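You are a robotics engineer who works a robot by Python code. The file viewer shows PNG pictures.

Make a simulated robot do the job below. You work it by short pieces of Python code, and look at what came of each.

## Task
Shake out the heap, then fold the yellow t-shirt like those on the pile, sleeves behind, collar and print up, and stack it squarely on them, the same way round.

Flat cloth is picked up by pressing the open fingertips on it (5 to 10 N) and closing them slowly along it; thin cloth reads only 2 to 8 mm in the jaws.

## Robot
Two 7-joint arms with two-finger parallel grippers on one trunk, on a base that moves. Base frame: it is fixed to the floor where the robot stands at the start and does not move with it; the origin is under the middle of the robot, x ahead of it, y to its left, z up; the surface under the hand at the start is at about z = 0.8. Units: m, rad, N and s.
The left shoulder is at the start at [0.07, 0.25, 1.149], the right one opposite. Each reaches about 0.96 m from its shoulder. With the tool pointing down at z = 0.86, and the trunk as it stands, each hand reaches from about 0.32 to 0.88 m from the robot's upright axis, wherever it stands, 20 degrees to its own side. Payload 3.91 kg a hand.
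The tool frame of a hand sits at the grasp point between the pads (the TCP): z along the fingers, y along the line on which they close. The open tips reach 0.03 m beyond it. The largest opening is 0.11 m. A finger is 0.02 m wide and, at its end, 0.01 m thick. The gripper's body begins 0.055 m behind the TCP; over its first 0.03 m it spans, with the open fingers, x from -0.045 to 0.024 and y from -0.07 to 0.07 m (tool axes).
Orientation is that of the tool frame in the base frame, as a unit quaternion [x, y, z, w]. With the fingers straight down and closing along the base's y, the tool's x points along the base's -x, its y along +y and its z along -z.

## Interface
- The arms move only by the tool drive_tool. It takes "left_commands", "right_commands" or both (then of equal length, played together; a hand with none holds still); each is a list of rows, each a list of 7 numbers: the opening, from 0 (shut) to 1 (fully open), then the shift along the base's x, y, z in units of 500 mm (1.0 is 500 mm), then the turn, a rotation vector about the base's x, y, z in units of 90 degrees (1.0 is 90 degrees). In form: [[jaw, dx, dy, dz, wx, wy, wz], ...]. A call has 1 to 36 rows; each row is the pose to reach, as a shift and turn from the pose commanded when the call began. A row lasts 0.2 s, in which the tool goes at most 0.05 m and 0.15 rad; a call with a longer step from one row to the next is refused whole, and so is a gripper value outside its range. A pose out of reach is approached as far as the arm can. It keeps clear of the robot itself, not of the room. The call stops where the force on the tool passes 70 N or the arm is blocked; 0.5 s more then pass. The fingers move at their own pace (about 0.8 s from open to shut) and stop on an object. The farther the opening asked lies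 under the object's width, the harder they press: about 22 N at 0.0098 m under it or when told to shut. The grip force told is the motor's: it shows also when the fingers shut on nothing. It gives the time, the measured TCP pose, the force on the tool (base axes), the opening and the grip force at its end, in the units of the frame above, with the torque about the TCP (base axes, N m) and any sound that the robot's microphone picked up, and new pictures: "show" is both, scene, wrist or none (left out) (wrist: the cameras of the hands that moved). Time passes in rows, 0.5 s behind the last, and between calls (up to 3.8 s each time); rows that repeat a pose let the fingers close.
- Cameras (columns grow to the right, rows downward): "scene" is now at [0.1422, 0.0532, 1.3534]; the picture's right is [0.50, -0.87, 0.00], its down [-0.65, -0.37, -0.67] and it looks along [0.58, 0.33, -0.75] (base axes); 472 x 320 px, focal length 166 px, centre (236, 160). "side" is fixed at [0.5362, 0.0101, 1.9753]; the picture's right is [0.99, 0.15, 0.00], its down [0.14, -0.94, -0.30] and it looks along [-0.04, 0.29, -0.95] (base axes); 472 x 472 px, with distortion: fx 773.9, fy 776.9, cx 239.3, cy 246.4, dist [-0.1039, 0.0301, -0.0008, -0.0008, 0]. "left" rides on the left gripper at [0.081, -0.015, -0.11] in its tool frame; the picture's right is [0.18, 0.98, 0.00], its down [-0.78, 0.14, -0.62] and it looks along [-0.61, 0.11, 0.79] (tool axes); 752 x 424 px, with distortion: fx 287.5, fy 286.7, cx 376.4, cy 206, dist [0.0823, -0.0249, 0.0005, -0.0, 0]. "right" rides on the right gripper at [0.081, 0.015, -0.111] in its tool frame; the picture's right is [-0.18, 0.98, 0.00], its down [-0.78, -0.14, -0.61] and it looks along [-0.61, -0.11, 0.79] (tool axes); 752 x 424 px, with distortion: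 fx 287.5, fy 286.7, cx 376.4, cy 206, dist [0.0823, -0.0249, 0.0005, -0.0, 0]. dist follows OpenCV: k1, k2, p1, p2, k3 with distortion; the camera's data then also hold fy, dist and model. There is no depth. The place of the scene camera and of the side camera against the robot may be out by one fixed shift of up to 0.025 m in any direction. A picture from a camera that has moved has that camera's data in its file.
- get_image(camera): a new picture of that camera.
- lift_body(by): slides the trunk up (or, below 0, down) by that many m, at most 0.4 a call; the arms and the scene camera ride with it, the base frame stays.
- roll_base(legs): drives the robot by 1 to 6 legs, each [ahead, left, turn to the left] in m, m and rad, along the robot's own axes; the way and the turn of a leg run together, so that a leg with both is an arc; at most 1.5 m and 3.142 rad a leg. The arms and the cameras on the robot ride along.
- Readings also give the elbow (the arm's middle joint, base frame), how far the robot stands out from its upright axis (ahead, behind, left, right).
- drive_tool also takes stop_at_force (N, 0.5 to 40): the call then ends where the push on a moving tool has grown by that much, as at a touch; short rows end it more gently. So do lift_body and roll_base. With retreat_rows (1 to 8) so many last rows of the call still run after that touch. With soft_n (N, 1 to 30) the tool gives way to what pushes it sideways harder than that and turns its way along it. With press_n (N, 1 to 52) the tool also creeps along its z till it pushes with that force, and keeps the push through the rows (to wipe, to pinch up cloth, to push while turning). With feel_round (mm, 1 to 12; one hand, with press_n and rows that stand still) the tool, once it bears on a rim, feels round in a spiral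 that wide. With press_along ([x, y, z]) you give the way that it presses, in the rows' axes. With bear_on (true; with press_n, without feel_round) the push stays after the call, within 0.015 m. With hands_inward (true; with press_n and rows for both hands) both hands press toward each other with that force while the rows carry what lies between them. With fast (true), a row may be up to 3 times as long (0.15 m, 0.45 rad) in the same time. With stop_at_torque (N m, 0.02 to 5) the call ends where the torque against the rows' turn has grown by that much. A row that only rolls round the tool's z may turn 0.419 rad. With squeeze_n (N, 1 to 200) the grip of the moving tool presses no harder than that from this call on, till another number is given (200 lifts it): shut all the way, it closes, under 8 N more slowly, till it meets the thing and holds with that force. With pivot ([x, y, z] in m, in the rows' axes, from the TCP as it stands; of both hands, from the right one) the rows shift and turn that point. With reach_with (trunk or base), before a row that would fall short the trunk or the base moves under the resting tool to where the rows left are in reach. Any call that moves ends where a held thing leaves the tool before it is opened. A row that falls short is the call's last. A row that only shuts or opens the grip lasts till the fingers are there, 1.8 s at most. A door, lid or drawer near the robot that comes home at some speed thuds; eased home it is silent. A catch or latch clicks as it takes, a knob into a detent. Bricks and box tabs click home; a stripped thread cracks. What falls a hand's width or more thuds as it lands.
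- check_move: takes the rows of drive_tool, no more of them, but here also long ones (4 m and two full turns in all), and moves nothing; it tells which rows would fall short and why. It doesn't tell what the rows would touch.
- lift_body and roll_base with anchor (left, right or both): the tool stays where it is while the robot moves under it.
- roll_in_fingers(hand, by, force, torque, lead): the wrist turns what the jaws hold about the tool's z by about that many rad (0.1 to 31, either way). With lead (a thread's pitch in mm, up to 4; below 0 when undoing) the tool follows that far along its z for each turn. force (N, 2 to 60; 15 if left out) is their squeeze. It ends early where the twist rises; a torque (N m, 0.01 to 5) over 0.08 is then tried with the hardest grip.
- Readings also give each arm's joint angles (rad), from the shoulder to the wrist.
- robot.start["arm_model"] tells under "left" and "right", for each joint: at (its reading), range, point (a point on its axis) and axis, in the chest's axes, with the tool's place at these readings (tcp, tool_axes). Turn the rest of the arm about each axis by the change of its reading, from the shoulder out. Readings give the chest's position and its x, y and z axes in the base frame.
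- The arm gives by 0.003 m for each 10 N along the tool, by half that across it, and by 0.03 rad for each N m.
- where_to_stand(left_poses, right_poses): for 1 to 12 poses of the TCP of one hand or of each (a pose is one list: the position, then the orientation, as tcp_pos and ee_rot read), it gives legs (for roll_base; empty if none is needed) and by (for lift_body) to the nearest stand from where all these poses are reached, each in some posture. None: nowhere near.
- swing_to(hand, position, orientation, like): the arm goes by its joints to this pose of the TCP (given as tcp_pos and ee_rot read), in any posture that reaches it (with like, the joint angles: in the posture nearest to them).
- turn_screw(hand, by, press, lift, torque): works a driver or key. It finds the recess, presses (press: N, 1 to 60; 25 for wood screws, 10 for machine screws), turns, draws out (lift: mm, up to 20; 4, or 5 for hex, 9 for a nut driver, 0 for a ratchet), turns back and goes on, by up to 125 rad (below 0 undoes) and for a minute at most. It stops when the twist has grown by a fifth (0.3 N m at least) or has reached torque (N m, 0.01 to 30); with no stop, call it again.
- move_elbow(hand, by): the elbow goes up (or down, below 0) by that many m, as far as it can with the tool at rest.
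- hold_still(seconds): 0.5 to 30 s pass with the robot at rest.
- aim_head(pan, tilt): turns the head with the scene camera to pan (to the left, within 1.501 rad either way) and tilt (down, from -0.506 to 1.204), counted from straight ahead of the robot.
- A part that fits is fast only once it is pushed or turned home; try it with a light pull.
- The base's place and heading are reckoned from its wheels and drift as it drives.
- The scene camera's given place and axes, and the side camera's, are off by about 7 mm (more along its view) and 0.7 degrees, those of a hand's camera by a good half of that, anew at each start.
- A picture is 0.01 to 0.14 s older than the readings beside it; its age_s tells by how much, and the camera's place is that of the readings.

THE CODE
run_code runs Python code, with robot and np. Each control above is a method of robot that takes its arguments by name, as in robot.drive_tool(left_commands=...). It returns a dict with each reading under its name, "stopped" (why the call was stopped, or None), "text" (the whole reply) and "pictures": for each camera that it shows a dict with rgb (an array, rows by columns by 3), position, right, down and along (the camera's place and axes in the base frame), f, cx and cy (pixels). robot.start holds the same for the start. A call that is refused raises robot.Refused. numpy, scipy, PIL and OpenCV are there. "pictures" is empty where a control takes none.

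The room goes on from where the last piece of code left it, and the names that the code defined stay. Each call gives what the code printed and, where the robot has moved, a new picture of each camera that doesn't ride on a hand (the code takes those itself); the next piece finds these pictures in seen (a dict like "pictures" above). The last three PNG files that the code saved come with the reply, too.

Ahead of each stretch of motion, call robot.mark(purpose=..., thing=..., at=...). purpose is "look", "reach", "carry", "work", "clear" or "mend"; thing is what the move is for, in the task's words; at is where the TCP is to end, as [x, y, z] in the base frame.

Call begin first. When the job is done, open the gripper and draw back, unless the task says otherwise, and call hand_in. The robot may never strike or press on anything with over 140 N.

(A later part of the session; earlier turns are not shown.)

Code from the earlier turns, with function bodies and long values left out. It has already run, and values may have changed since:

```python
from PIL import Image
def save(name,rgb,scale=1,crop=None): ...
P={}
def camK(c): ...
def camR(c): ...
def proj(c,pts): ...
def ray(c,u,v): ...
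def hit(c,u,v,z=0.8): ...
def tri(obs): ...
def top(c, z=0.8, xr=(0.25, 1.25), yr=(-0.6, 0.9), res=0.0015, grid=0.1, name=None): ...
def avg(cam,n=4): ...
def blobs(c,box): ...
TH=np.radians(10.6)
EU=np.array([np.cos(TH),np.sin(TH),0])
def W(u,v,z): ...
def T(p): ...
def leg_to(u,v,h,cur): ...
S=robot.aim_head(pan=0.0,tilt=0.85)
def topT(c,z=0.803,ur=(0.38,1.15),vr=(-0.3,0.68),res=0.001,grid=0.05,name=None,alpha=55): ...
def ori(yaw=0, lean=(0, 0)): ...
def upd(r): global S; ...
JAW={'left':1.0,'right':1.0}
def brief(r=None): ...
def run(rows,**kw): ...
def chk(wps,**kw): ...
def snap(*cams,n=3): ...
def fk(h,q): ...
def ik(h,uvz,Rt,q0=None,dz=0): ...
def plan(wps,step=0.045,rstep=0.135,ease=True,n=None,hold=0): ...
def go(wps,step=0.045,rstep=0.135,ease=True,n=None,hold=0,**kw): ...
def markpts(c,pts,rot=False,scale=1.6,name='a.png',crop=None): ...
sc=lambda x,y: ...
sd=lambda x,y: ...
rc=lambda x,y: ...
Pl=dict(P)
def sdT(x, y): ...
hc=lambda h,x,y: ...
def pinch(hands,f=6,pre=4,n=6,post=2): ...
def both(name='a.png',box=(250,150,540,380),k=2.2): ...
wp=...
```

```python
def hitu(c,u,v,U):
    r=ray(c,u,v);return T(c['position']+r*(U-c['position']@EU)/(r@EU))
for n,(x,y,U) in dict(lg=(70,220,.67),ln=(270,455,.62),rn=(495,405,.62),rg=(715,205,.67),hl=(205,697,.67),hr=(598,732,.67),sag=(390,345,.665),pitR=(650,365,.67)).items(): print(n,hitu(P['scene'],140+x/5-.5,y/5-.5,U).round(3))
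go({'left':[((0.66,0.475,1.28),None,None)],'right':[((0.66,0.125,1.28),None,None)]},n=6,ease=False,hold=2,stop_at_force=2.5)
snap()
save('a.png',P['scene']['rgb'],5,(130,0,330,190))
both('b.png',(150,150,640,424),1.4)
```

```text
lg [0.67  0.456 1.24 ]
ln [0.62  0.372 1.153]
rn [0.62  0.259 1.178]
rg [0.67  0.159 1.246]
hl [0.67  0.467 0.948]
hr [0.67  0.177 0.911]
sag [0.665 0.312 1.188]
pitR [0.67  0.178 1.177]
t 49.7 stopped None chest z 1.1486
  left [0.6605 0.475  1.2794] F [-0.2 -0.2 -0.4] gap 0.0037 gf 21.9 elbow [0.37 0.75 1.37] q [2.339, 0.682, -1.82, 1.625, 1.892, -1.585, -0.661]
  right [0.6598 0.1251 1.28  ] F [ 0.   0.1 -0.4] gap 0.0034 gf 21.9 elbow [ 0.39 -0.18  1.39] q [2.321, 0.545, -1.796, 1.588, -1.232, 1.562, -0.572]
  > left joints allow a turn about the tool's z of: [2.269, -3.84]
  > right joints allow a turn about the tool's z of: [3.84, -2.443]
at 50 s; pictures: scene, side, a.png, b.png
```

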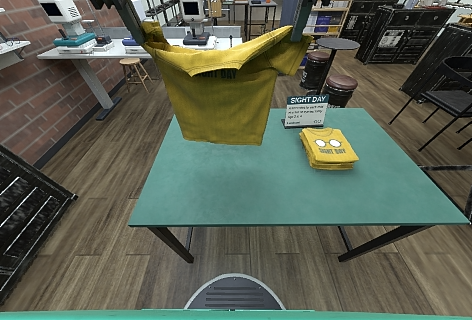

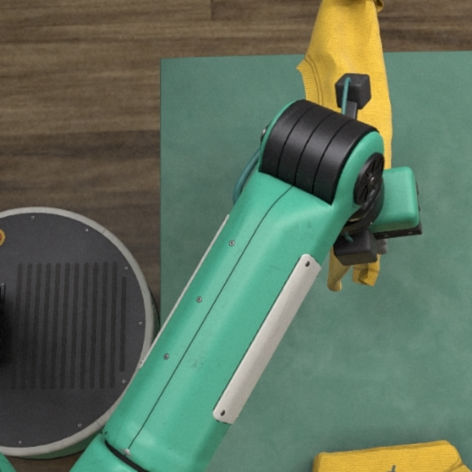

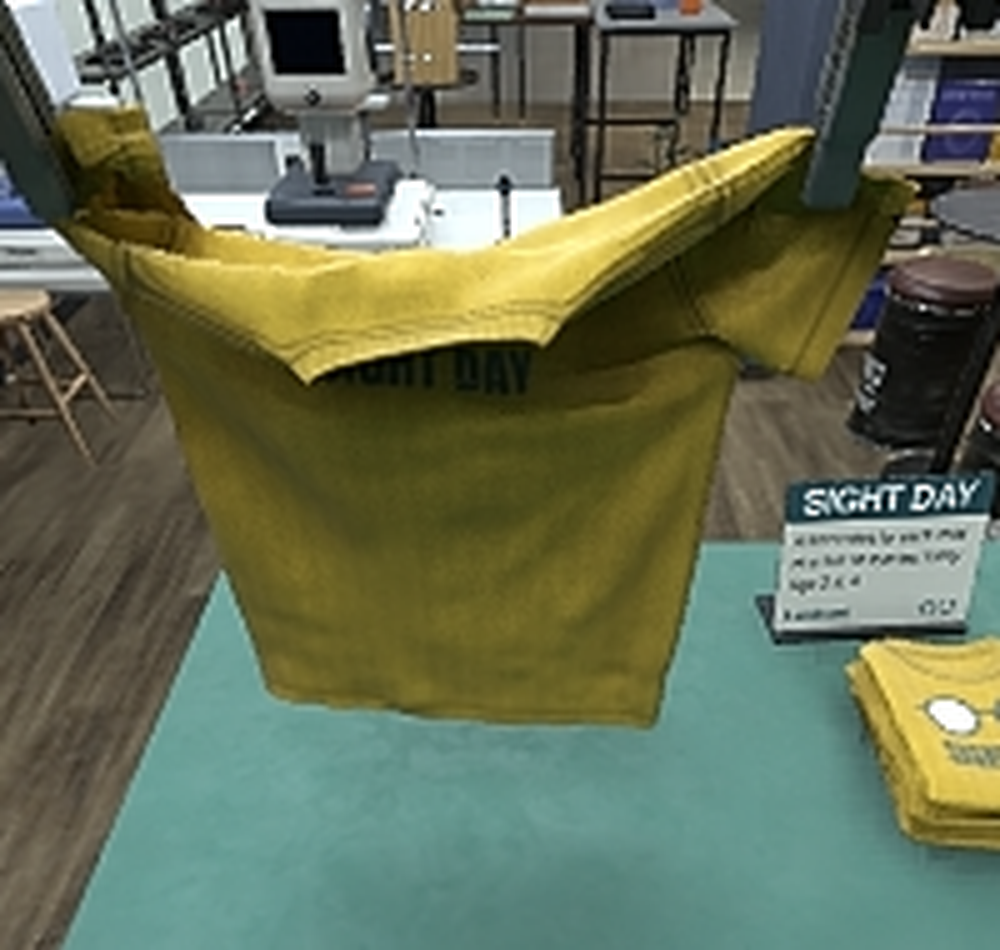

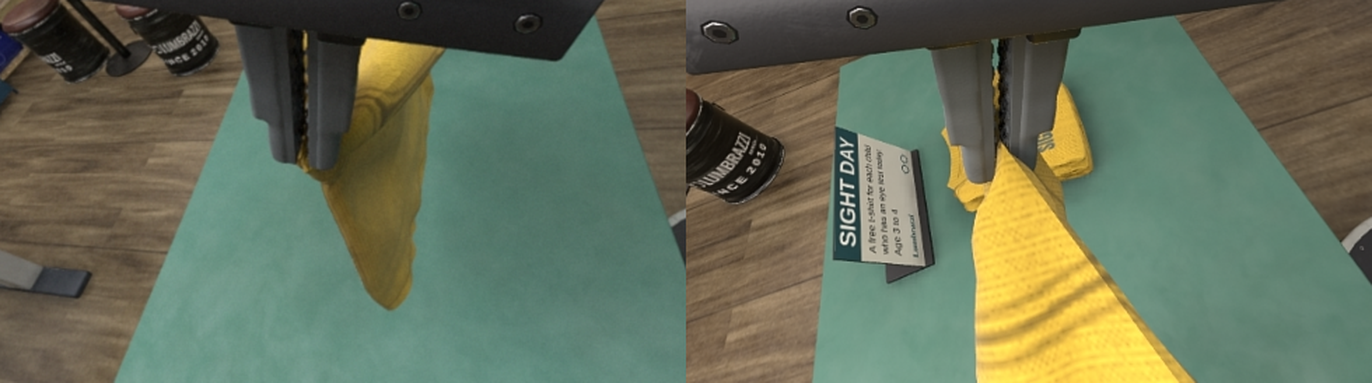

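```python
def rel(d): return (W(*d)/0.5).tolist()
seq=[(0.015,0.05),(0.0,-0.04),(0.02,0.06),(0.0,-0.04),(0.01,0.02),(0.01,0.02),(0.01,0.02),(0.01,0.02)]
rows={'left_commands':[[0]+rel((a,0.004,z))+[0,0,0] for a,z in seq],'right_commands':[[0]+rel((a,-0.004,z))+[0,0,0] for a,z in seq]}
run(rows,fast=True)
snap()
save('a.png',P['scene']['rgb'],5,(130,0,330,190))
both('b.png',(150,150,640,424),1.4)
```

```text
t 52.1 stopped None chest z 1.148
  left [0.6697 0.4787 1.3   ] F [-0.2 -0.2 -0.3] gap 0.0037 gf 22.2 elbow [0.37 0.75 1.38] q [2.354, 0.658, -1.82, 1.553, 1.906, -1.609, -0.709]
  right [0.6691 0.1213 1.3001] F [-0.2  0.2 -0.6] gap 0.0034 gf 22.4 elbow [ 0.39 -0.17  1.39] q [2.339, 0.524, -1.801, 1.515, -1.215, 1.585, -0.623]
  > left joints allow a turn about the tool's z of: [2.269, -4.014]
  > right joints allow a turn about the tool's z of: [3.84, -2.443]
at 53 s; pictures: scene, side, a.png, b.png
```

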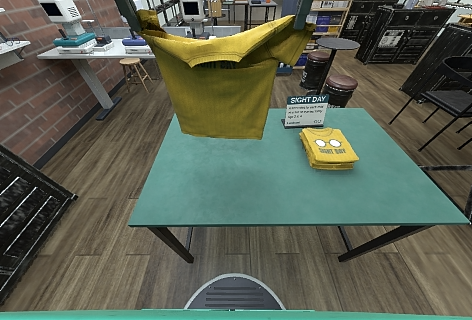

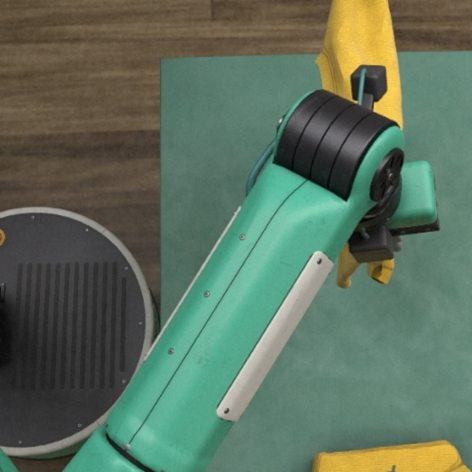

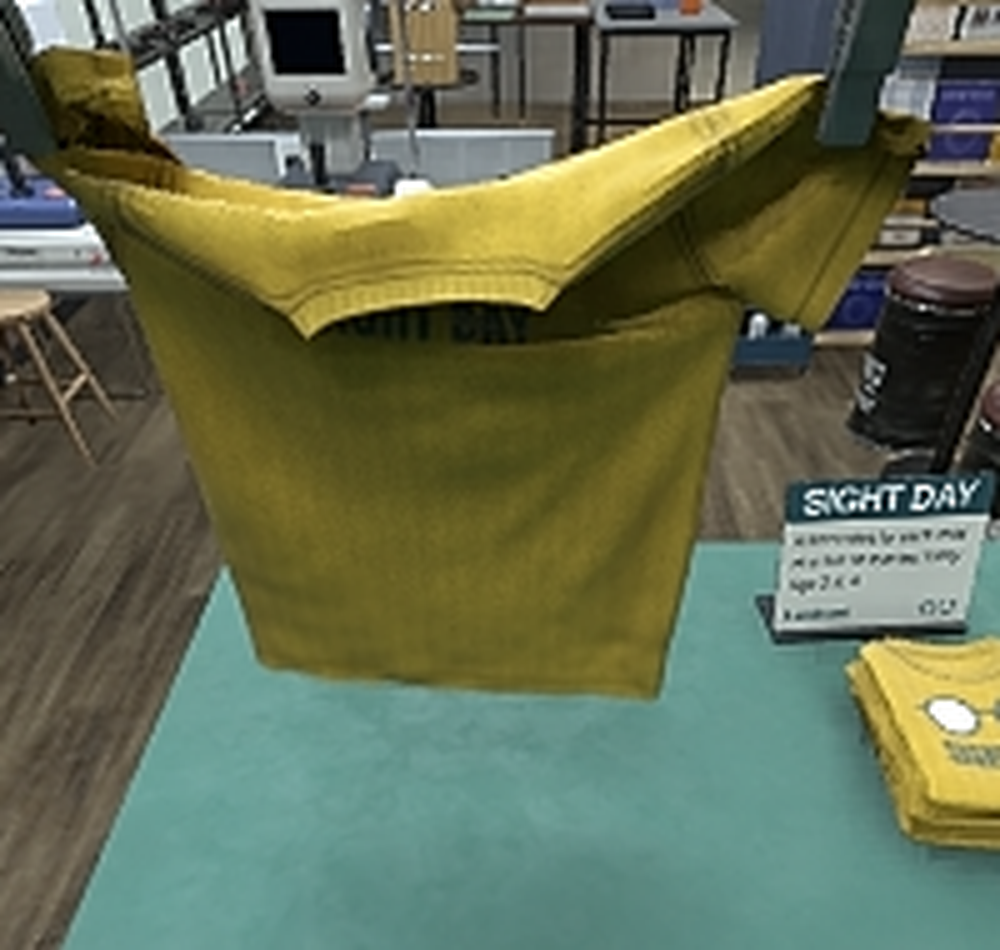

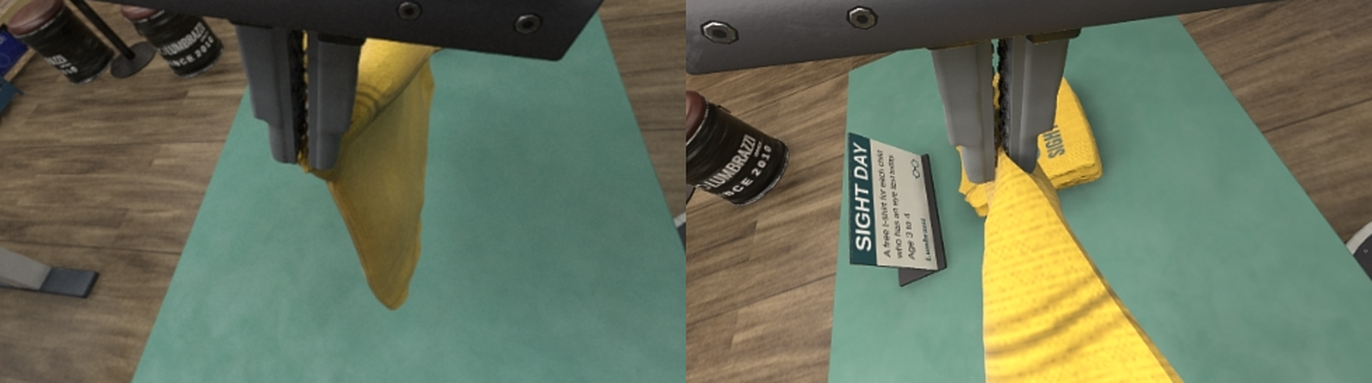

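```python
sc=lambda x,y:(P['scene'],130+x/5-.5,y/5-.5)
lc=lambda x,y:(P['left'],752-(150+x/1.4)-.5,424-(150+y/1.4)-.5)
for n,o in dict(hl=[sc(260,662),lc(395,309)],hr=[sc(658,697),(P['side'],343,287)],ln=[sc(307,338),(P['side'],316,59)]).items():
    p,e=tri(o);print(n,T(p).round(3),np.round(e,3))
wp={'left':[((0.85,0.485,1.20),ori(-90,(25,0)),None),((0.83,0.485,1.135),None,None),((0.68,0.485,1.0),ori(-90,(15,0)),None),((0.555,0.485,0.91),ori(-90,(0,0)),None)],
'right':[((0.85,0.12,1.225),ori(-90,(25,0)),None),((0.83,0.12,1.16),None,None),((0.67,0.12,1.015),ori(-90,(15,0)),None),((0.535,0.12,0.91),ori(-90,(0,0)),None)]}
chk(wp,step=0.04)
```

```text
hl [0.711 0.47  0.949] [0.003 0.003]
hr [0.682 0.171 0.936] [0. 0.]
ln [0.633 0.371 1.203] [0. 0.]
19 rows: every row is in reach
at 53 s; pictures: scene, side
```

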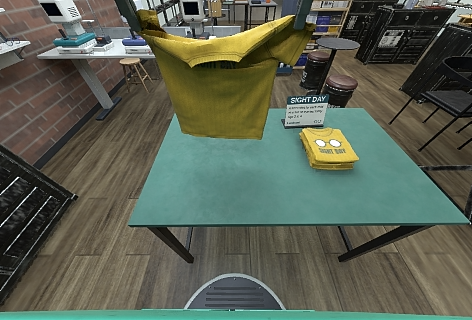

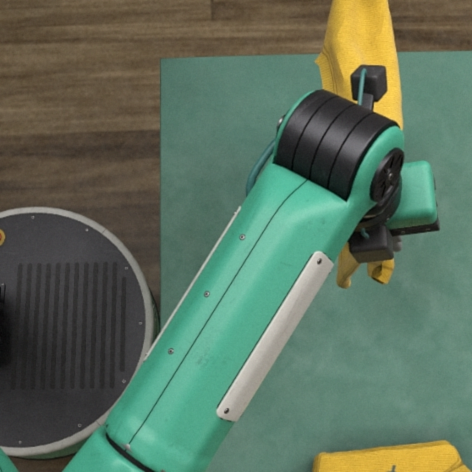

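```python
wp={'left':[((0.85,0.483,1.21),ori(-90,(25,0)),None),((0.835,0.483,1.145),None,None),((0.685,0.483,1.005),ori(-90,(15,0)),None),((0.535,0.483,0.905),ori(-90,(0,0)),None)],
'right':[((0.85,0.12,1.22),ori(-90,(25,0)),None),((0.835,0.12,1.155),None,None),((0.68,0.12,1.01),ori(-90,(15,0)),None),((0.525,0.12,0.905),ori(-90,(0,0)),None)]}
robot.mark(purpose='work',thing='lay the yellow t-shirt flat, print down',at=W(0.54,0.483,0.84).tolist())
go(wp,step=0.04)
snap()
save('a.png',P['scene']['rgb'],6,(140,100,330,240))
both('b.png',(150,130,640,424),1.4)
```

```text
t 57.5 stopped None chest z 1.1485
  left [0.5351 0.4834 0.9049] F [-0.1  0.1 -0.2] gap 0.0036 gf 21.8 elbow [0.4  0.8  1.23] q [1.909, 0.838, -2.131, 2.14, 1.595, -1.196, -0.335]
  right [0.5253 0.1197 0.905 ] F [ 0.4  0.3 -0.4] gap 0.0033 gf 22.2 elbow [ 0.44 -0.21  1.24] q [1.895, 0.648, -2.101, 2.126, -1.518, 1.154, -0.18]
  > left joints allow a turn about the tool's z of: [2.618, -3.316]
  > right joints allow a turn about the tool's z of: [3.316, -2.793]
at 58 s; pictures: scene, side, a.png, b.png
```

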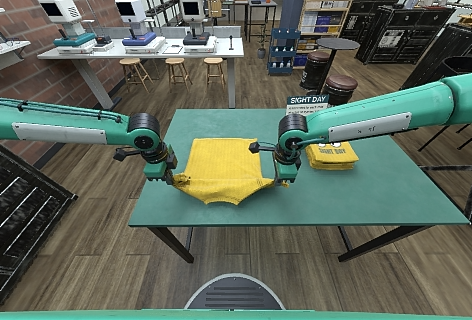

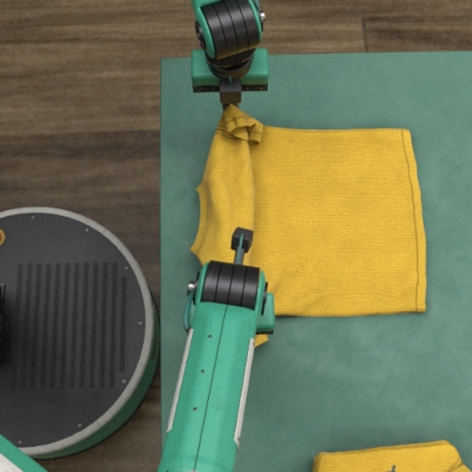

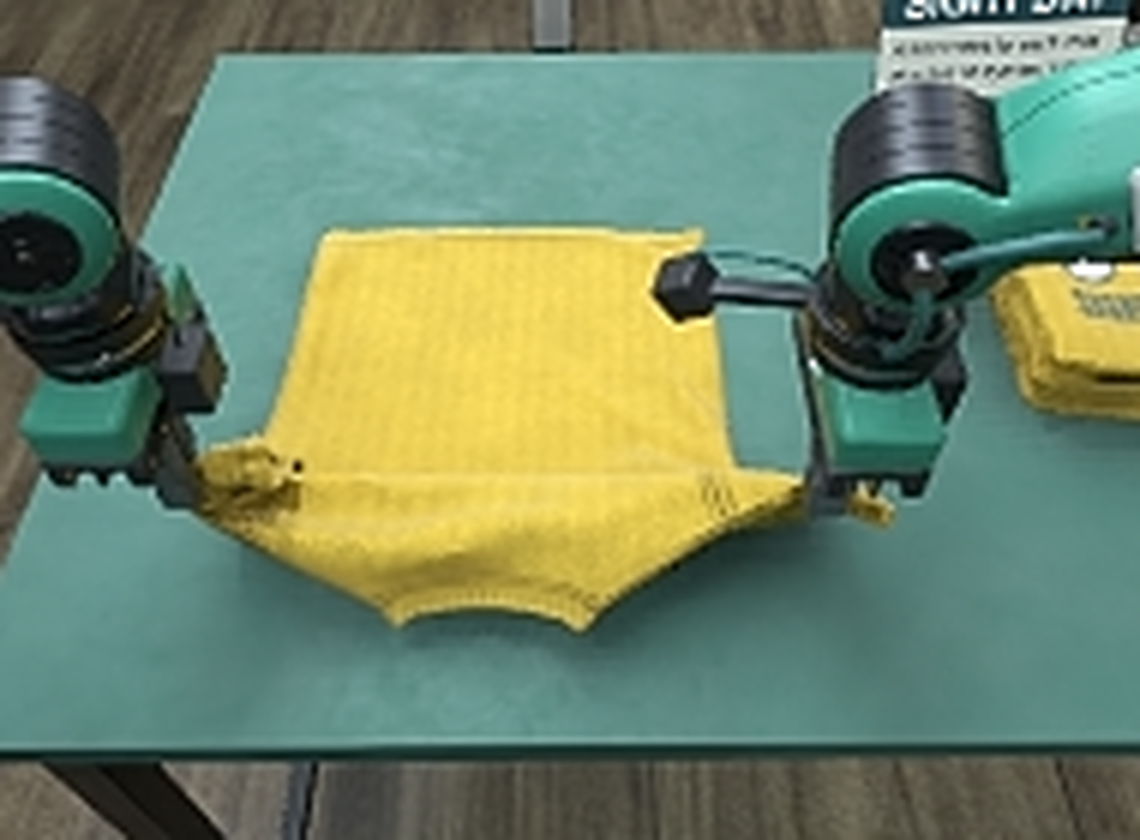

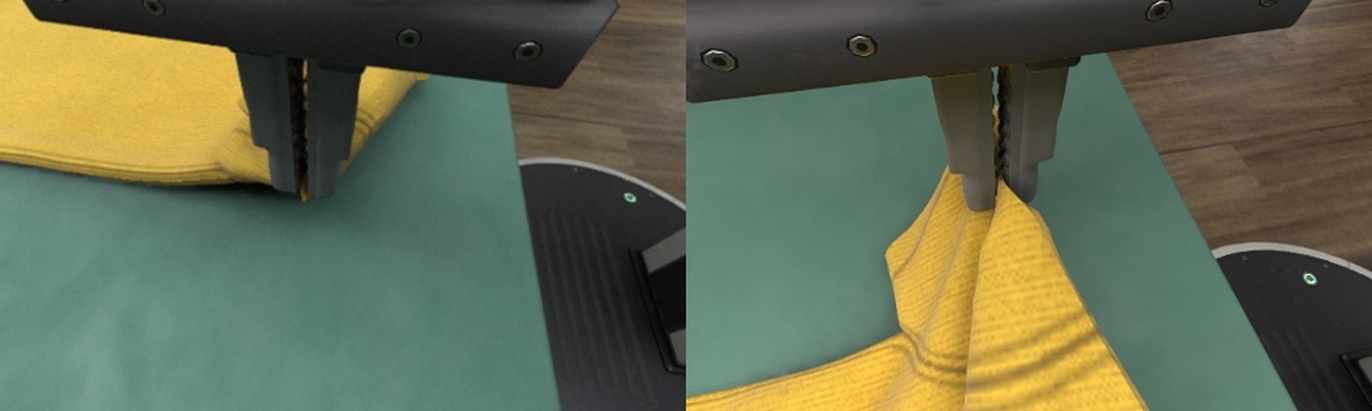

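```python
wp={'left':[((0.520,0.483,0.885),None,None),((0.520,0.483,0.840),None,None)],
'right':[((0.510,0.12,0.885),None,None),((0.510,0.12,0.838),None,None)]}
go(wp,step=0.02)
snap()
topT(P['side'],ur=(0.40,0.92),vr=(0.02,0.60),res=0.0006,name='a.png')
save('b.png',P['scene']['rgb'],6,(140,100,330,240))
```

```text
t 60.2 stopped None chest z 1.1497
  left [0.5197 0.4833 0.8406] F [0.2 0.5 2.7] gap 0.0036 gf 22.1 elbow [0.41 0.8  1.2 ] q [1.78, 0.82, -2.178, 2.143, 1.433, -1.114, -0.257]
  right [0.5109 0.1202 0.8381] F [-0.4 -0.   0.9] gap 0.0034 gf 21.6 elbow [ 0.46 -0.2   1.21] q [1.778, 0.616, -2.173, 2.121, -1.681, 1.07, -0.096]
  > left joints allow a turn about the tool's z of: [2.618, -3.316]
  > right joints allow a turn about the tool's z of: [3.142, -2.793]
at 60 s; pictures: scene, side, a.png, b.png
```

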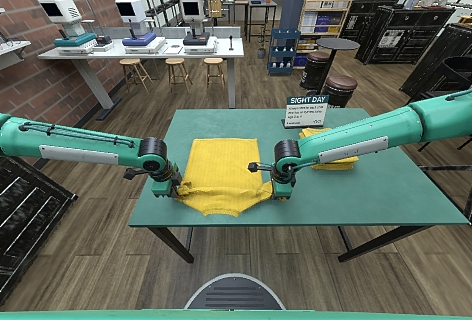

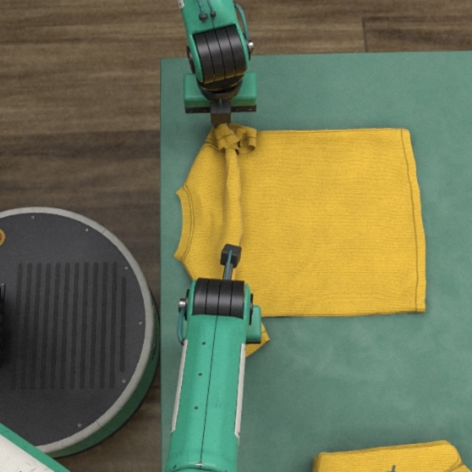

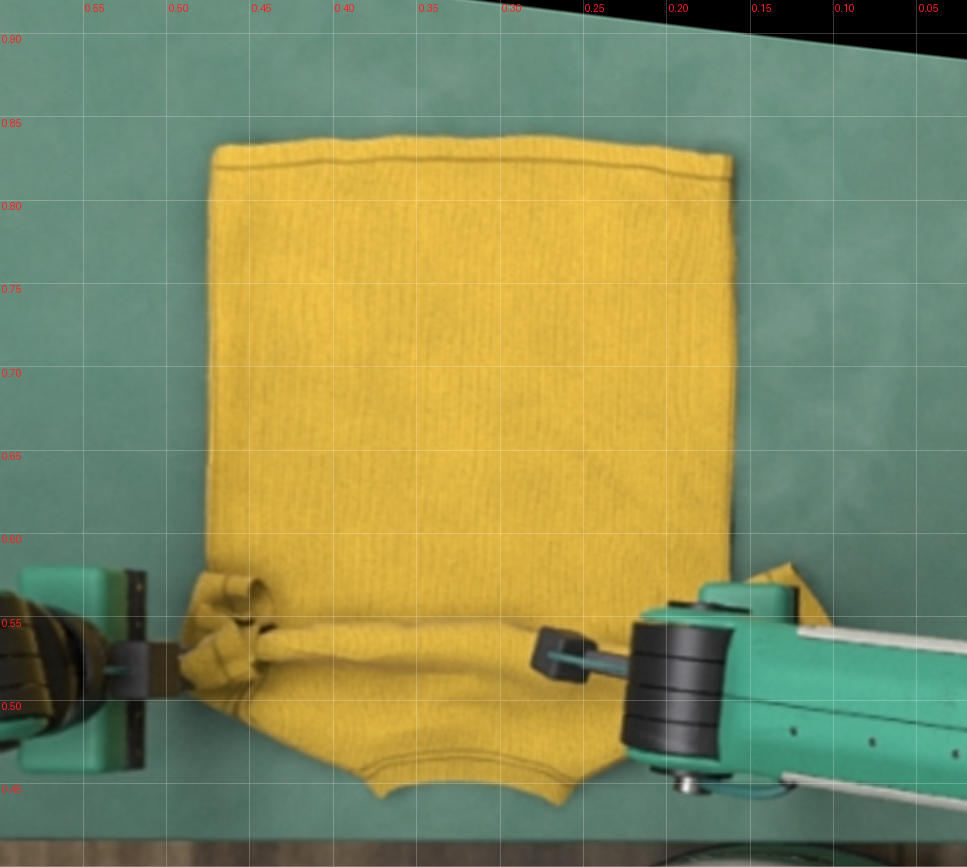

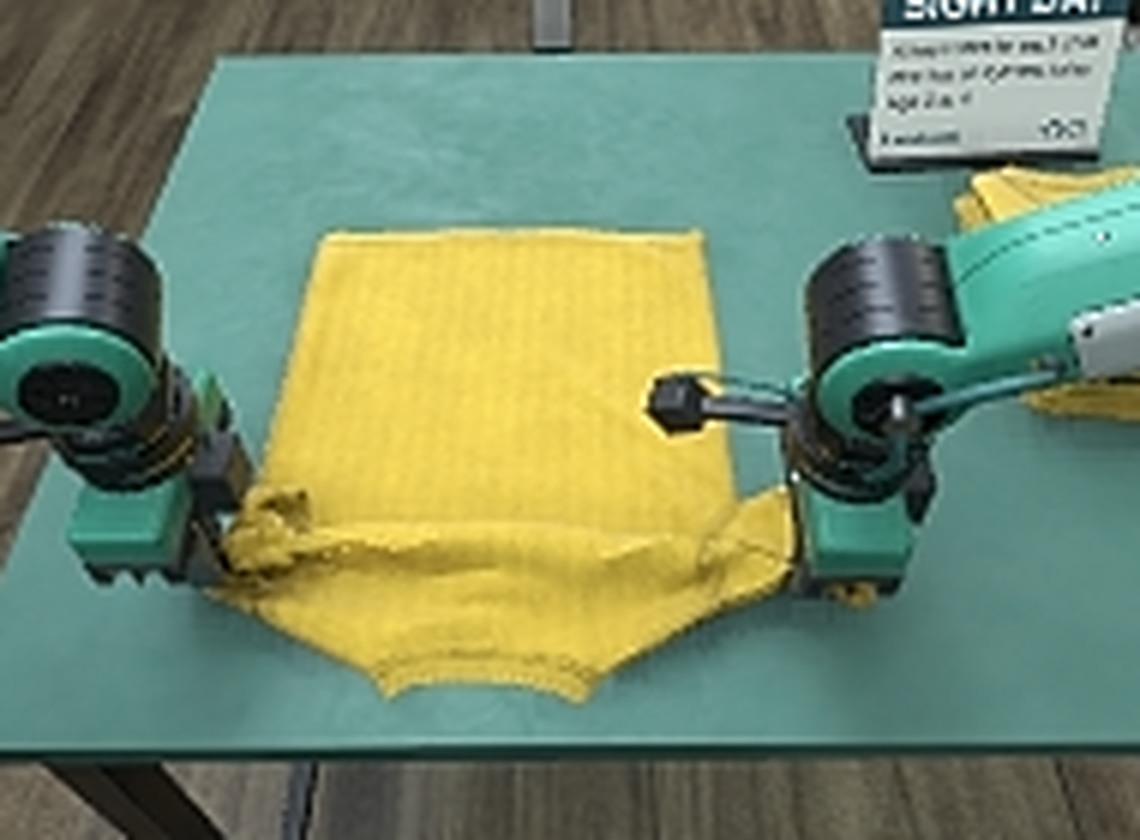

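```python
robot.mark(purpose='clear',thing='sleeves of the yellow t-shirt',at=W(0.53,0.52,0.96).tolist())
go({'left':[(None,None,0.3)],'right':[(None,None,0.3)]},n=2,ease=False)
go({'left':[((0.52,0.49,0.90),None,0.4),((0.53,0.52,0.96),None,0.4)],'right':[((0.51,0.11,0.90),None,0.4),((0.52,0.02,0.97),None,0.4)]})
snap()
topT(P['side'],ur=(0.40,0.92),vr=(0.02,0.60),res=0.0006,name='a.png')
save('b.png',P['scene']['rgb'],6,(140,100,330,240))
save('c.png',np.rot90(P['left']['rgb'],2),3,(170,130,620,424))
```

```text
t 66.0 stopped None chest z 1.1497
  left [0.5196 0.4827 0.8397] F [-0.3  0.2  0.2] gap 0.0326 gf 0.0 elbow [0.41 0.8  1.2 ] q [1.778, 0.82, -2.178, 2.142, 1.435, -1.112, -0.257]
  right [0.5108 0.1197 0.8376] F [-0.1  0.1 -0.2] gap 0.0334 gf 0.0 elbow [ 0.46 -0.2   1.21] q [1.778, 0.616, -2.173, 2.121, -1.681, 1.07, -0.098]
  > left joints allow a turn about the tool's z of: [2.618, -3.316]
  > right joints allow a turn about the tool's z of: [3.142, -2.793]
t 67.7 stopped None chest z 1.1486
  left [0.5303 0.5201 0.9605] F [-0.5  0.1  0. ] gap 0.0426 gf 0.0 elbow [0.35 0.84 1.25] q [2.019, 0.963, -2.096, 2.166, 1.696, -1.307, -0.449]
  right [0.52   0.0196 0.9699] F [-0.1  0.1 -0.4] gap 0.0434 gf 0.0 elbow [ 0.35 -0.3   1.26] q [2.058, 0.944, -2.11, 2.189, -1.414, 1.302, -0.433]
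  > left joints allow a turn about the tool's z of: [2.443, -3.491]
  > right joints allow a turn about the tool's z of: [3.491, -2.443]
at 68 s; pictures: scene, side, a.png, b.png, c.png
```

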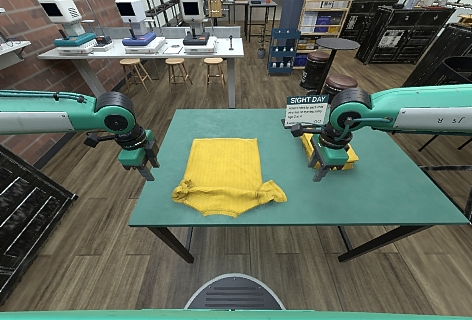

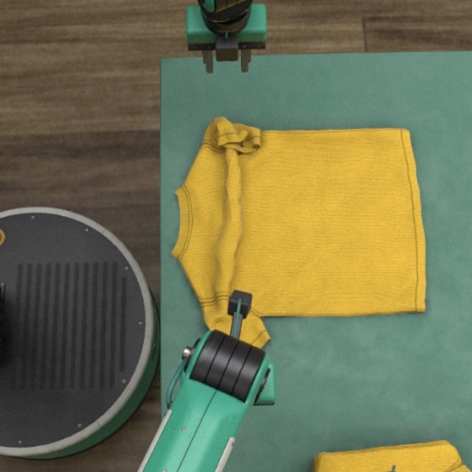

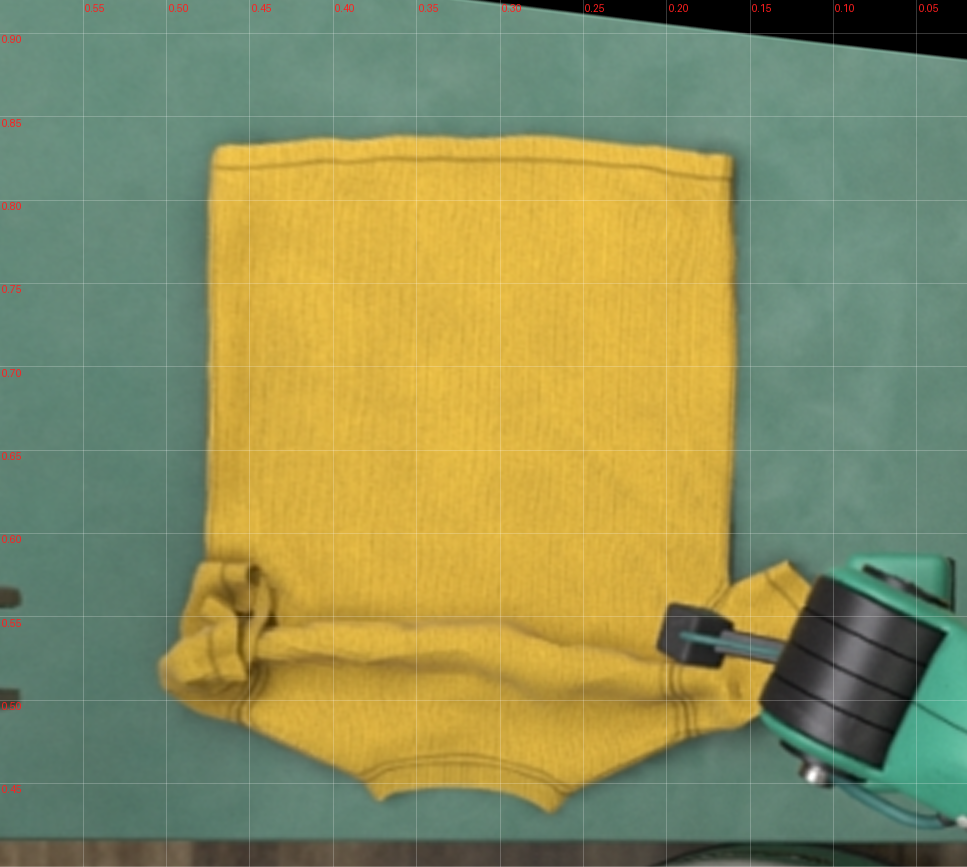

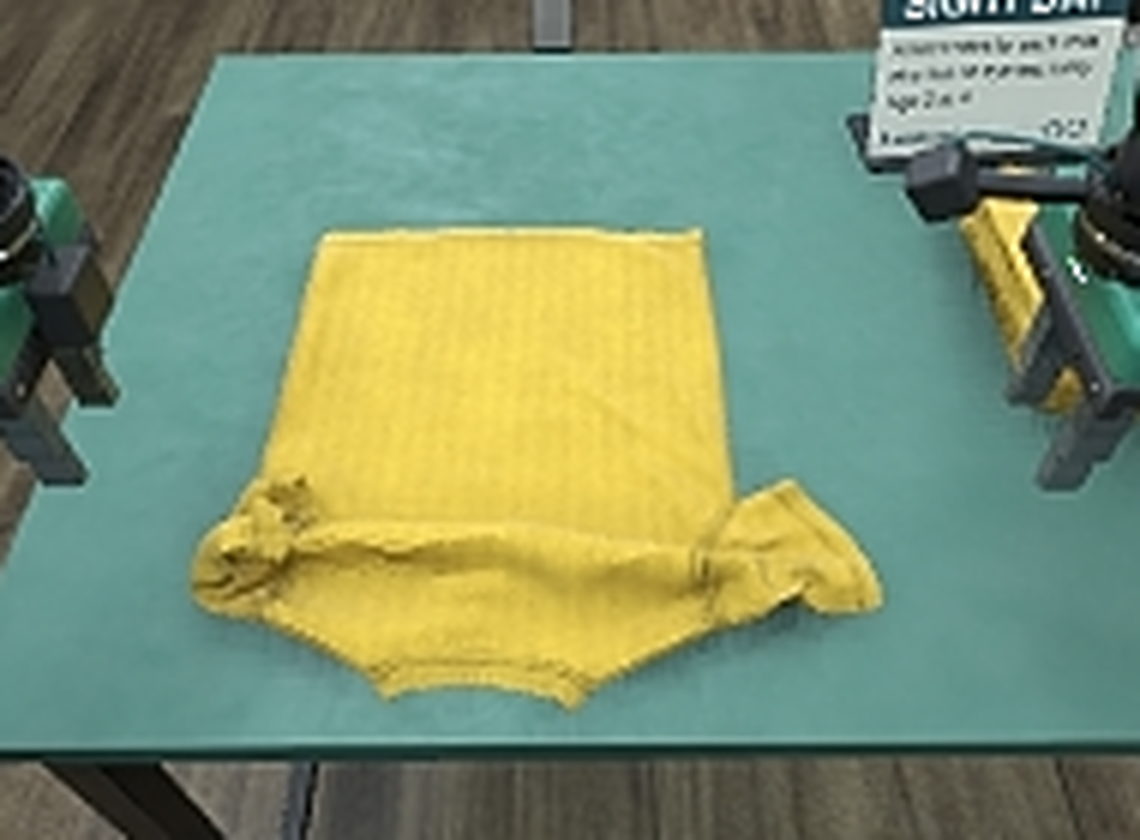

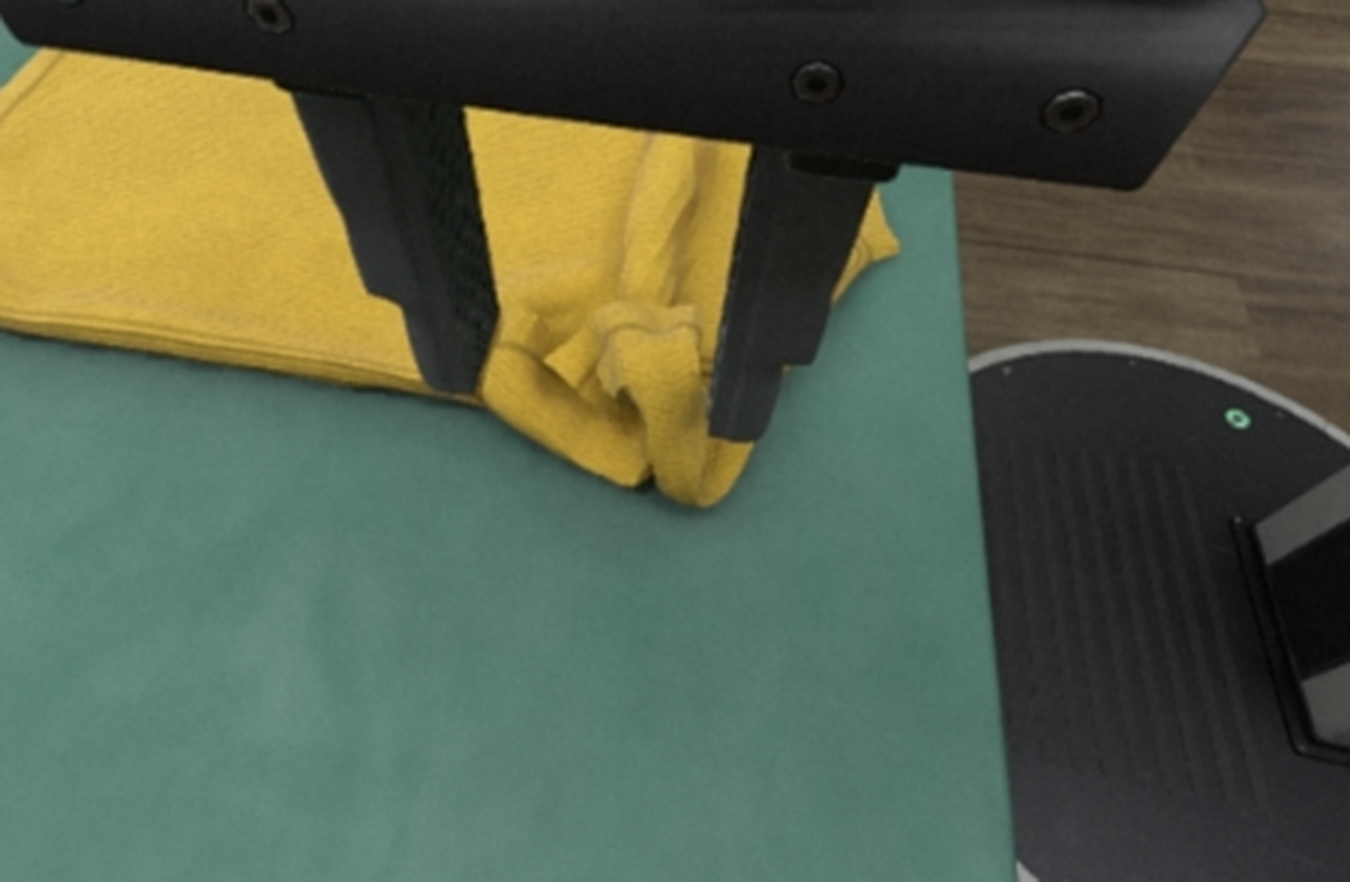

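```python
snap('side','left','scene',n=6)
topT(P['side'],z=0.82,ur=(0.46,0.61),vr=(0.40,0.55),res=0.0002,grid=0.01,name='a.png',alpha=35)
topT(P['left'],z=0.82,ur=(0.46,0.61),vr=(0.40,0.55),res=0.0002,grid=0.01,name='b.png',alpha=35)
topT(P['scene'],z=0.82,ur=(0.46,0.61),vr=(0.40,0.55),res=0.0002,grid=0.01,name='c.png',alpha=35)
for h in('left','right'):
  for p in [(0.47,0.32,0.835),(0.80,0.32,0.835),(0.84,0.32,0.835),(0.86,0.32,0.835)]:
    print(h,p,ik(h,p,ori(0)))
```

```text
left (0.47, 0.32, 0.835) ([1.59, 0.44, -1.96, 2.12, 1.38, -1.24, 1.71], 0.0, [0.5, 0.67, 1.15])
left (0.8, 0.32, 0.835) ([1.59, 0.11, -2.05, 0.91, 1.89, -1.21, 0.74], 0.0, [0.53, 0.54, 1.15])
left (0.84, 0.32, 0.835) ([1.52, 0.0, -2.0, 0.6, 1.91, -1.29, 0.57], 0.0, [0.53, 0.5, 1.12])
left (0.86, 0.32, 0.835) ([1.46, -0.11, -1.96, 0.33, 1.9, -1.35, 0.42], 0.001, [0.52, 0.45, 1.1])
right (0.47, 0.32, 0.835) ([1.69, 0.1, -2.02, 1.92, -1.61, 1.12, -1.35], 0.0, [0.52, -0.01, 1.19])
right (0.8, 0.32, 0.835) ([1.49, -0.16, -1.92, 0.58, -1.33, 1.32, -2.42], 0.001, [0.52, 0.1, 1.11])
right (0.84, 0.32, 0.835) ([1.42, -0.36, -1.95, 0.11, -1.27, 1.36, -2.68], 0.104, [0.49, 0.17, 1.09])
right (0.86, 0.32, 0.835) ([1.42, -0.35, -1.96, 0.11, -1.26, 1.31, -2.69], 0.238, [0.49, 0.17, 1.09])
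at 68 s; pictures: a.png, b.png, c.png
```

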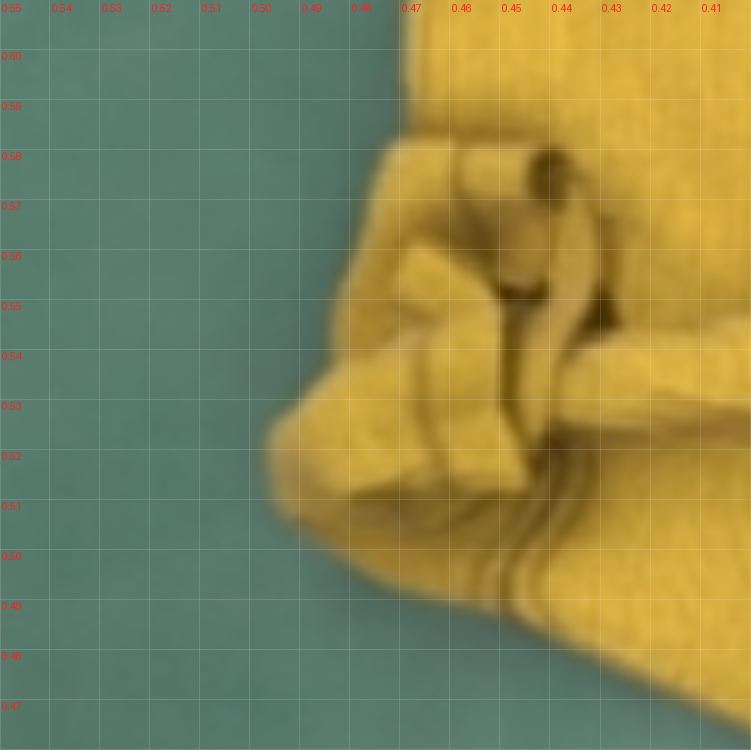

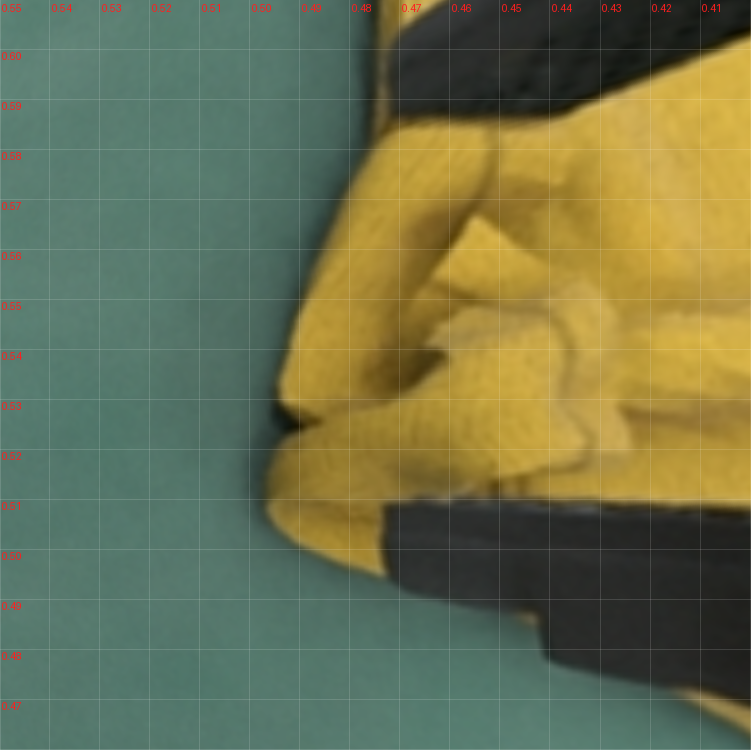

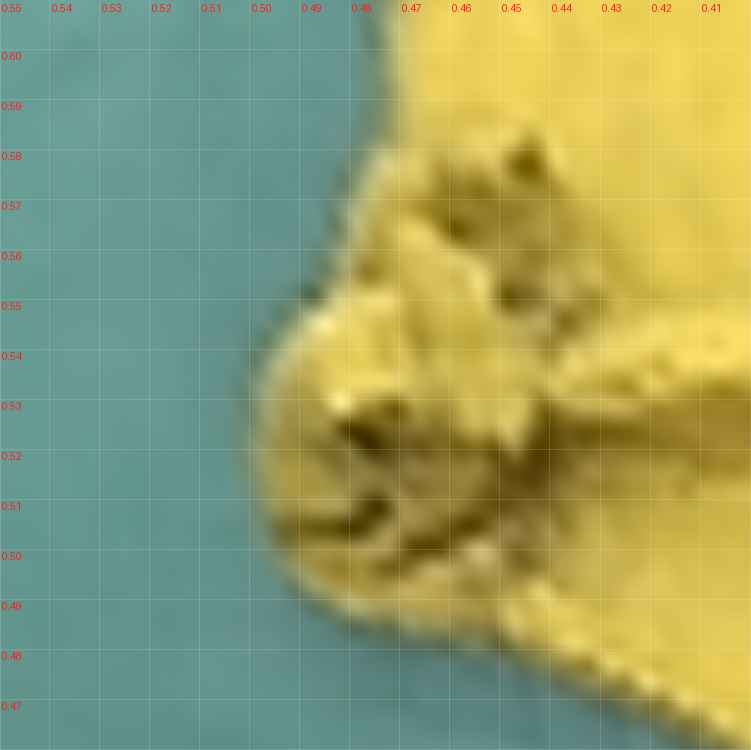

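```python
def arm(h,uvz,Rt,du=0,dv=0,dz=0,q0=None):
    q,e,el=ik(h,(uvz[0]-du,uvz[1]-dv,uvz[2]),Rt,q0,dz)
    C=np.array(S['chest axes']).T;c=np.array(S['chest position'])+W(du,dv,dz)
    tcp,R,pts=fk(h,q);pts=np.array([T(C@p+c) for p in list(pts)+[tcp]])
    return q,e,pts
def clear(a,b):
    def smp(p): return np.vstack([np.linspace(p[i],p[j],15) for i,j in((1,3),(3,5),(5,7))])
    A,B=smp(a),smp(b);return round(float(np.linalg.norm(A[:,None]-B[None],axis=2).min()),3)
for du,dv in[(0.07,0.0),(0.09,0.0)]:
  print(du,dv)
  for L,R in [((0.86,0.315,0.835),(0.47,0.315,0.835)),((0.84,0.47,0.835),(0.56,0.52,0.835)),((0.84,0.335,0.84),(0.56,0.28,0.84)),((0.84,0.16,0.835),(0.56,0.11,0.835)),((0.84,0.30,0.84),(0.56,0.35,0.84))]:
    a=arm('left',L,ori(0),du,dv);b=arm('right',R,ori(0),du,dv);print('  ',a[:2],b[:2],clear(a[2],b[2]))
```

```text
0.07 0.0
   ([1.6, 0.12, -2.05, 0.96, 1.89, -1.2, 0.78], 0.0) ([1.7, 0.06, -2.04, 2.08, -1.68, 1.11, -1.12], 0.0) 0.254
   ([1.67, 0.45, -2.11, 1.22, 1.84, -1.14, 0.69], 0.0) ([1.59, -0.36, -1.93, 1.31, -1.45, 1.22, -1.5], 0.0) 0.163
   ([1.64, 0.2, -2.07, 1.11, 1.87, -1.17, 0.83], 0.0) ([1.71, 0.2, -2.04, 1.95, -1.61, 1.11, -1.42], 0.0) 0.24
   ([1.53, -0.22, -2.01, 0.65, 1.9, -1.28, 0.83], 0.0) ([1.8, 0.63, -2.21, 2.17, -1.71, 1.05, -1.62], 0.0) 0.232
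   ([1.63, 0.13, -2.06, 1.05, 1.88, -1.18, 0.85], 0.0) ([1.68, 0.04, -1.99, 1.81, -1.56, 1.14, -1.4], 0.0) 0.185
0.09 0.0
   ([1.63, 0.16, -2.07, 1.07, 1.87, -1.17, 0.84], 0.0) ([1.7, 0.03, -2.04, 2.12, -1.71, 1.12, -1.06], 0.0) 0.262
   ([1.69, 0.48, -2.12, 1.31, 1.82, -1.12, 0.75], 0.0) ([1.6, -0.36, -1.93, 1.36, -1.46, 1.21, -1.44], 0.0) 0.173
   ([1.66, 0.23, -2.09, 1.21, 1.85, -1.15, 0.89], 0.0) ([1.72, 0.2, -2.05, 2.0, -1.63, 1.11, -1.36], 0.0) 0.248
   ([1.56, -0.17, -2.03, 0.79, 1.9, -1.24, 0.92], 0.0) ([1.8, 0.63, -2.23, 2.23, -1.75, 1.05, -1.56], 0.0) 0.251
   ([1.65, 0.16, -2.08, 1.15, 1.86, -1.16, 0.92], 0.0) ([1.69, 0.03, -2.0, 1.86, -1.58, 1.14, -1.34], 0.0) 0.199
at 68 s; pictures: none, as the robot has not moved
```

```python
robot.mark(purpose='reach',thing='collar and hem of the yellow t-shirt',at=W(0.812,0.315,0.84).tolist())
upd(robot.roll_base(legs=[leg_to(0.145,0.28,TH,S['robot x, y, heading'])]));brief()
wp={'left':[((0.76,0.40,0.94),ori(-30),1.0),((0.812,0.317,0.875),ori(0),1.0),((0.812,0.317,0.842),None,None)],'right':[((0.51,0.22,0.94),ori(-30),1.0),((0.478,0.317,0.875),ori(0),1.0),((0.478,0.317,0.842),None,None)]}
chk(wp)
s=avg('scene');print([T(hit(s,u,v,0.8)).round(3) for u,v in [(236,200)]])
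topT(s,ur=(0.40,0.92),vr=(0.02,0.66),res=0.0007,name='a.png')
```

```text
t 69.4 stopped None chest z 1.1488
  left [0.6151 0.5363 0.9603] F [-0.2  0.1  0. ] gap 0.0426 gf 0.1 elbow [0.44 0.85 1.24] q [2.019, 0.963, -2.096, 2.168, 1.696, -1.307, -0.449]
  right [0.6051 0.0364 0.97  ] F [-0.2 -0.1 -0.2] gap 0.0434 gf 0.1 elbow [ 0.44 -0.28  1.26] q [2.058, 0.942, -2.11, 2.189, -1.415, 1.302, -0.431]
14 rows: every row is in reach
[array([0.588, 0.282, 0.8  ])]
at 69 s; pictures: scene, side, a.png
```

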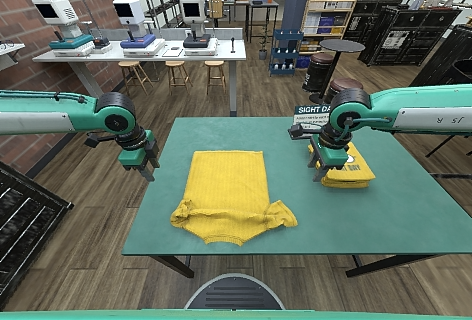

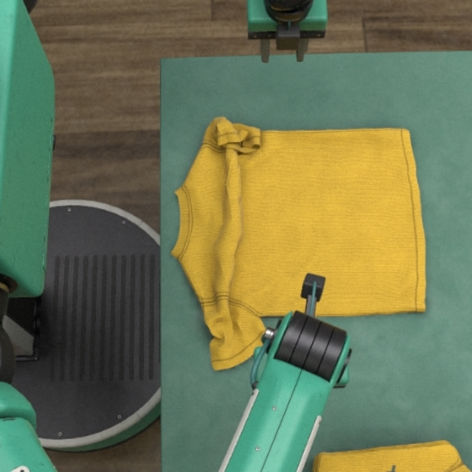

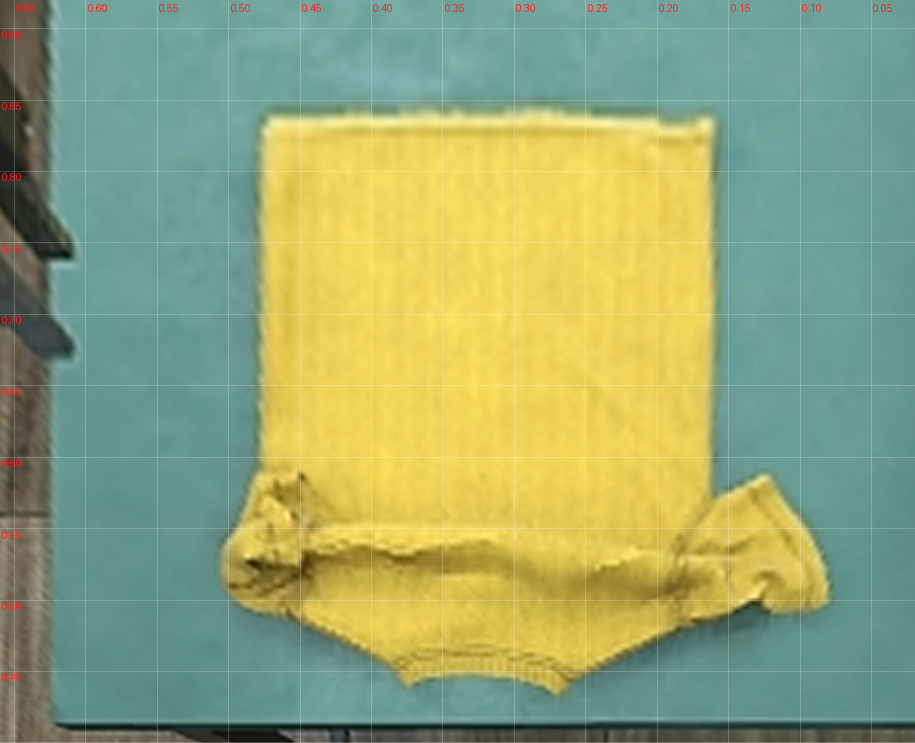

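```python
go(wp)
robot.mark(purpose='work',thing='smooth the pleat out of the yellow t-shirt',at=W(0.852,0.317,0.835).tolist())
Z=[1,0,0,0,0,0,0]
L=[Z]*5+[[1]+rel((0.04*(i+1)/6,0,0))+[0,0,0] for i in range(6)]
run({'left_commands':L,'right_commands':[Z]*len(L)},press_n=5)
snap()
topT(P['side'],ur=(0.40,0.92),vr=(0.02,0.60),res=0.0006,name='a.png')
save('b.png',P['scene']['rgb'],6,(140,120,330,260))
both('c.png',(100,130,660,424),1.25)
```

```text
t 73.4 stopped None chest z 1.1494
  left [0.8137 0.3163 0.841 ] F [-0.4  0.1  0. ] gap 0.11 gf 0.1 elbow [0.61 0.59 1.19] q [1.695, 0.183, -2.107, 1.272, 1.862, -1.122, 0.993]
  right [0.4788 0.3174 0.842 ] F [ 0.2 -0.2 -0.3] gap 0.11 gf 0.2 elbow [0.61 0.02 1.2 ] q [1.716, 0.087, -2.033, 2.147, -1.698, 1.119, -1.089]
  > left joints allow a turn about the tool's z of: [4.014, -2.094]
  > right joints allow a turn about the tool's z of: [4.189, -1.92]
t 76.1 stopped None chest z 1.1494
  left [0.8534 0.3164 0.8348] F [-1.3  0.5  4.3] gap 0.11 gf 0.1 elbow [0.61 0.57 1.16] q [1.63, 0.133, -2.068, 1.073, 1.878, -1.176, 0.869]
  right [0.4781 0.3175 0.8338] F [ 0.4 -1.2  5.4] gap 0.1099 gf 0.1 elbow [0.61 0.02 1.19] q [1.7, 0.084, -2.047, 2.14, -1.721, 1.112, -1.084]
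  > left joints allow a turn about the tool's z of: [3.84, -2.269]
  > right joints allow a turn about the tool's z of: [4.189, -1.92]
at 77 s; pictures: scene, side, a.png, b.png, c.png
```

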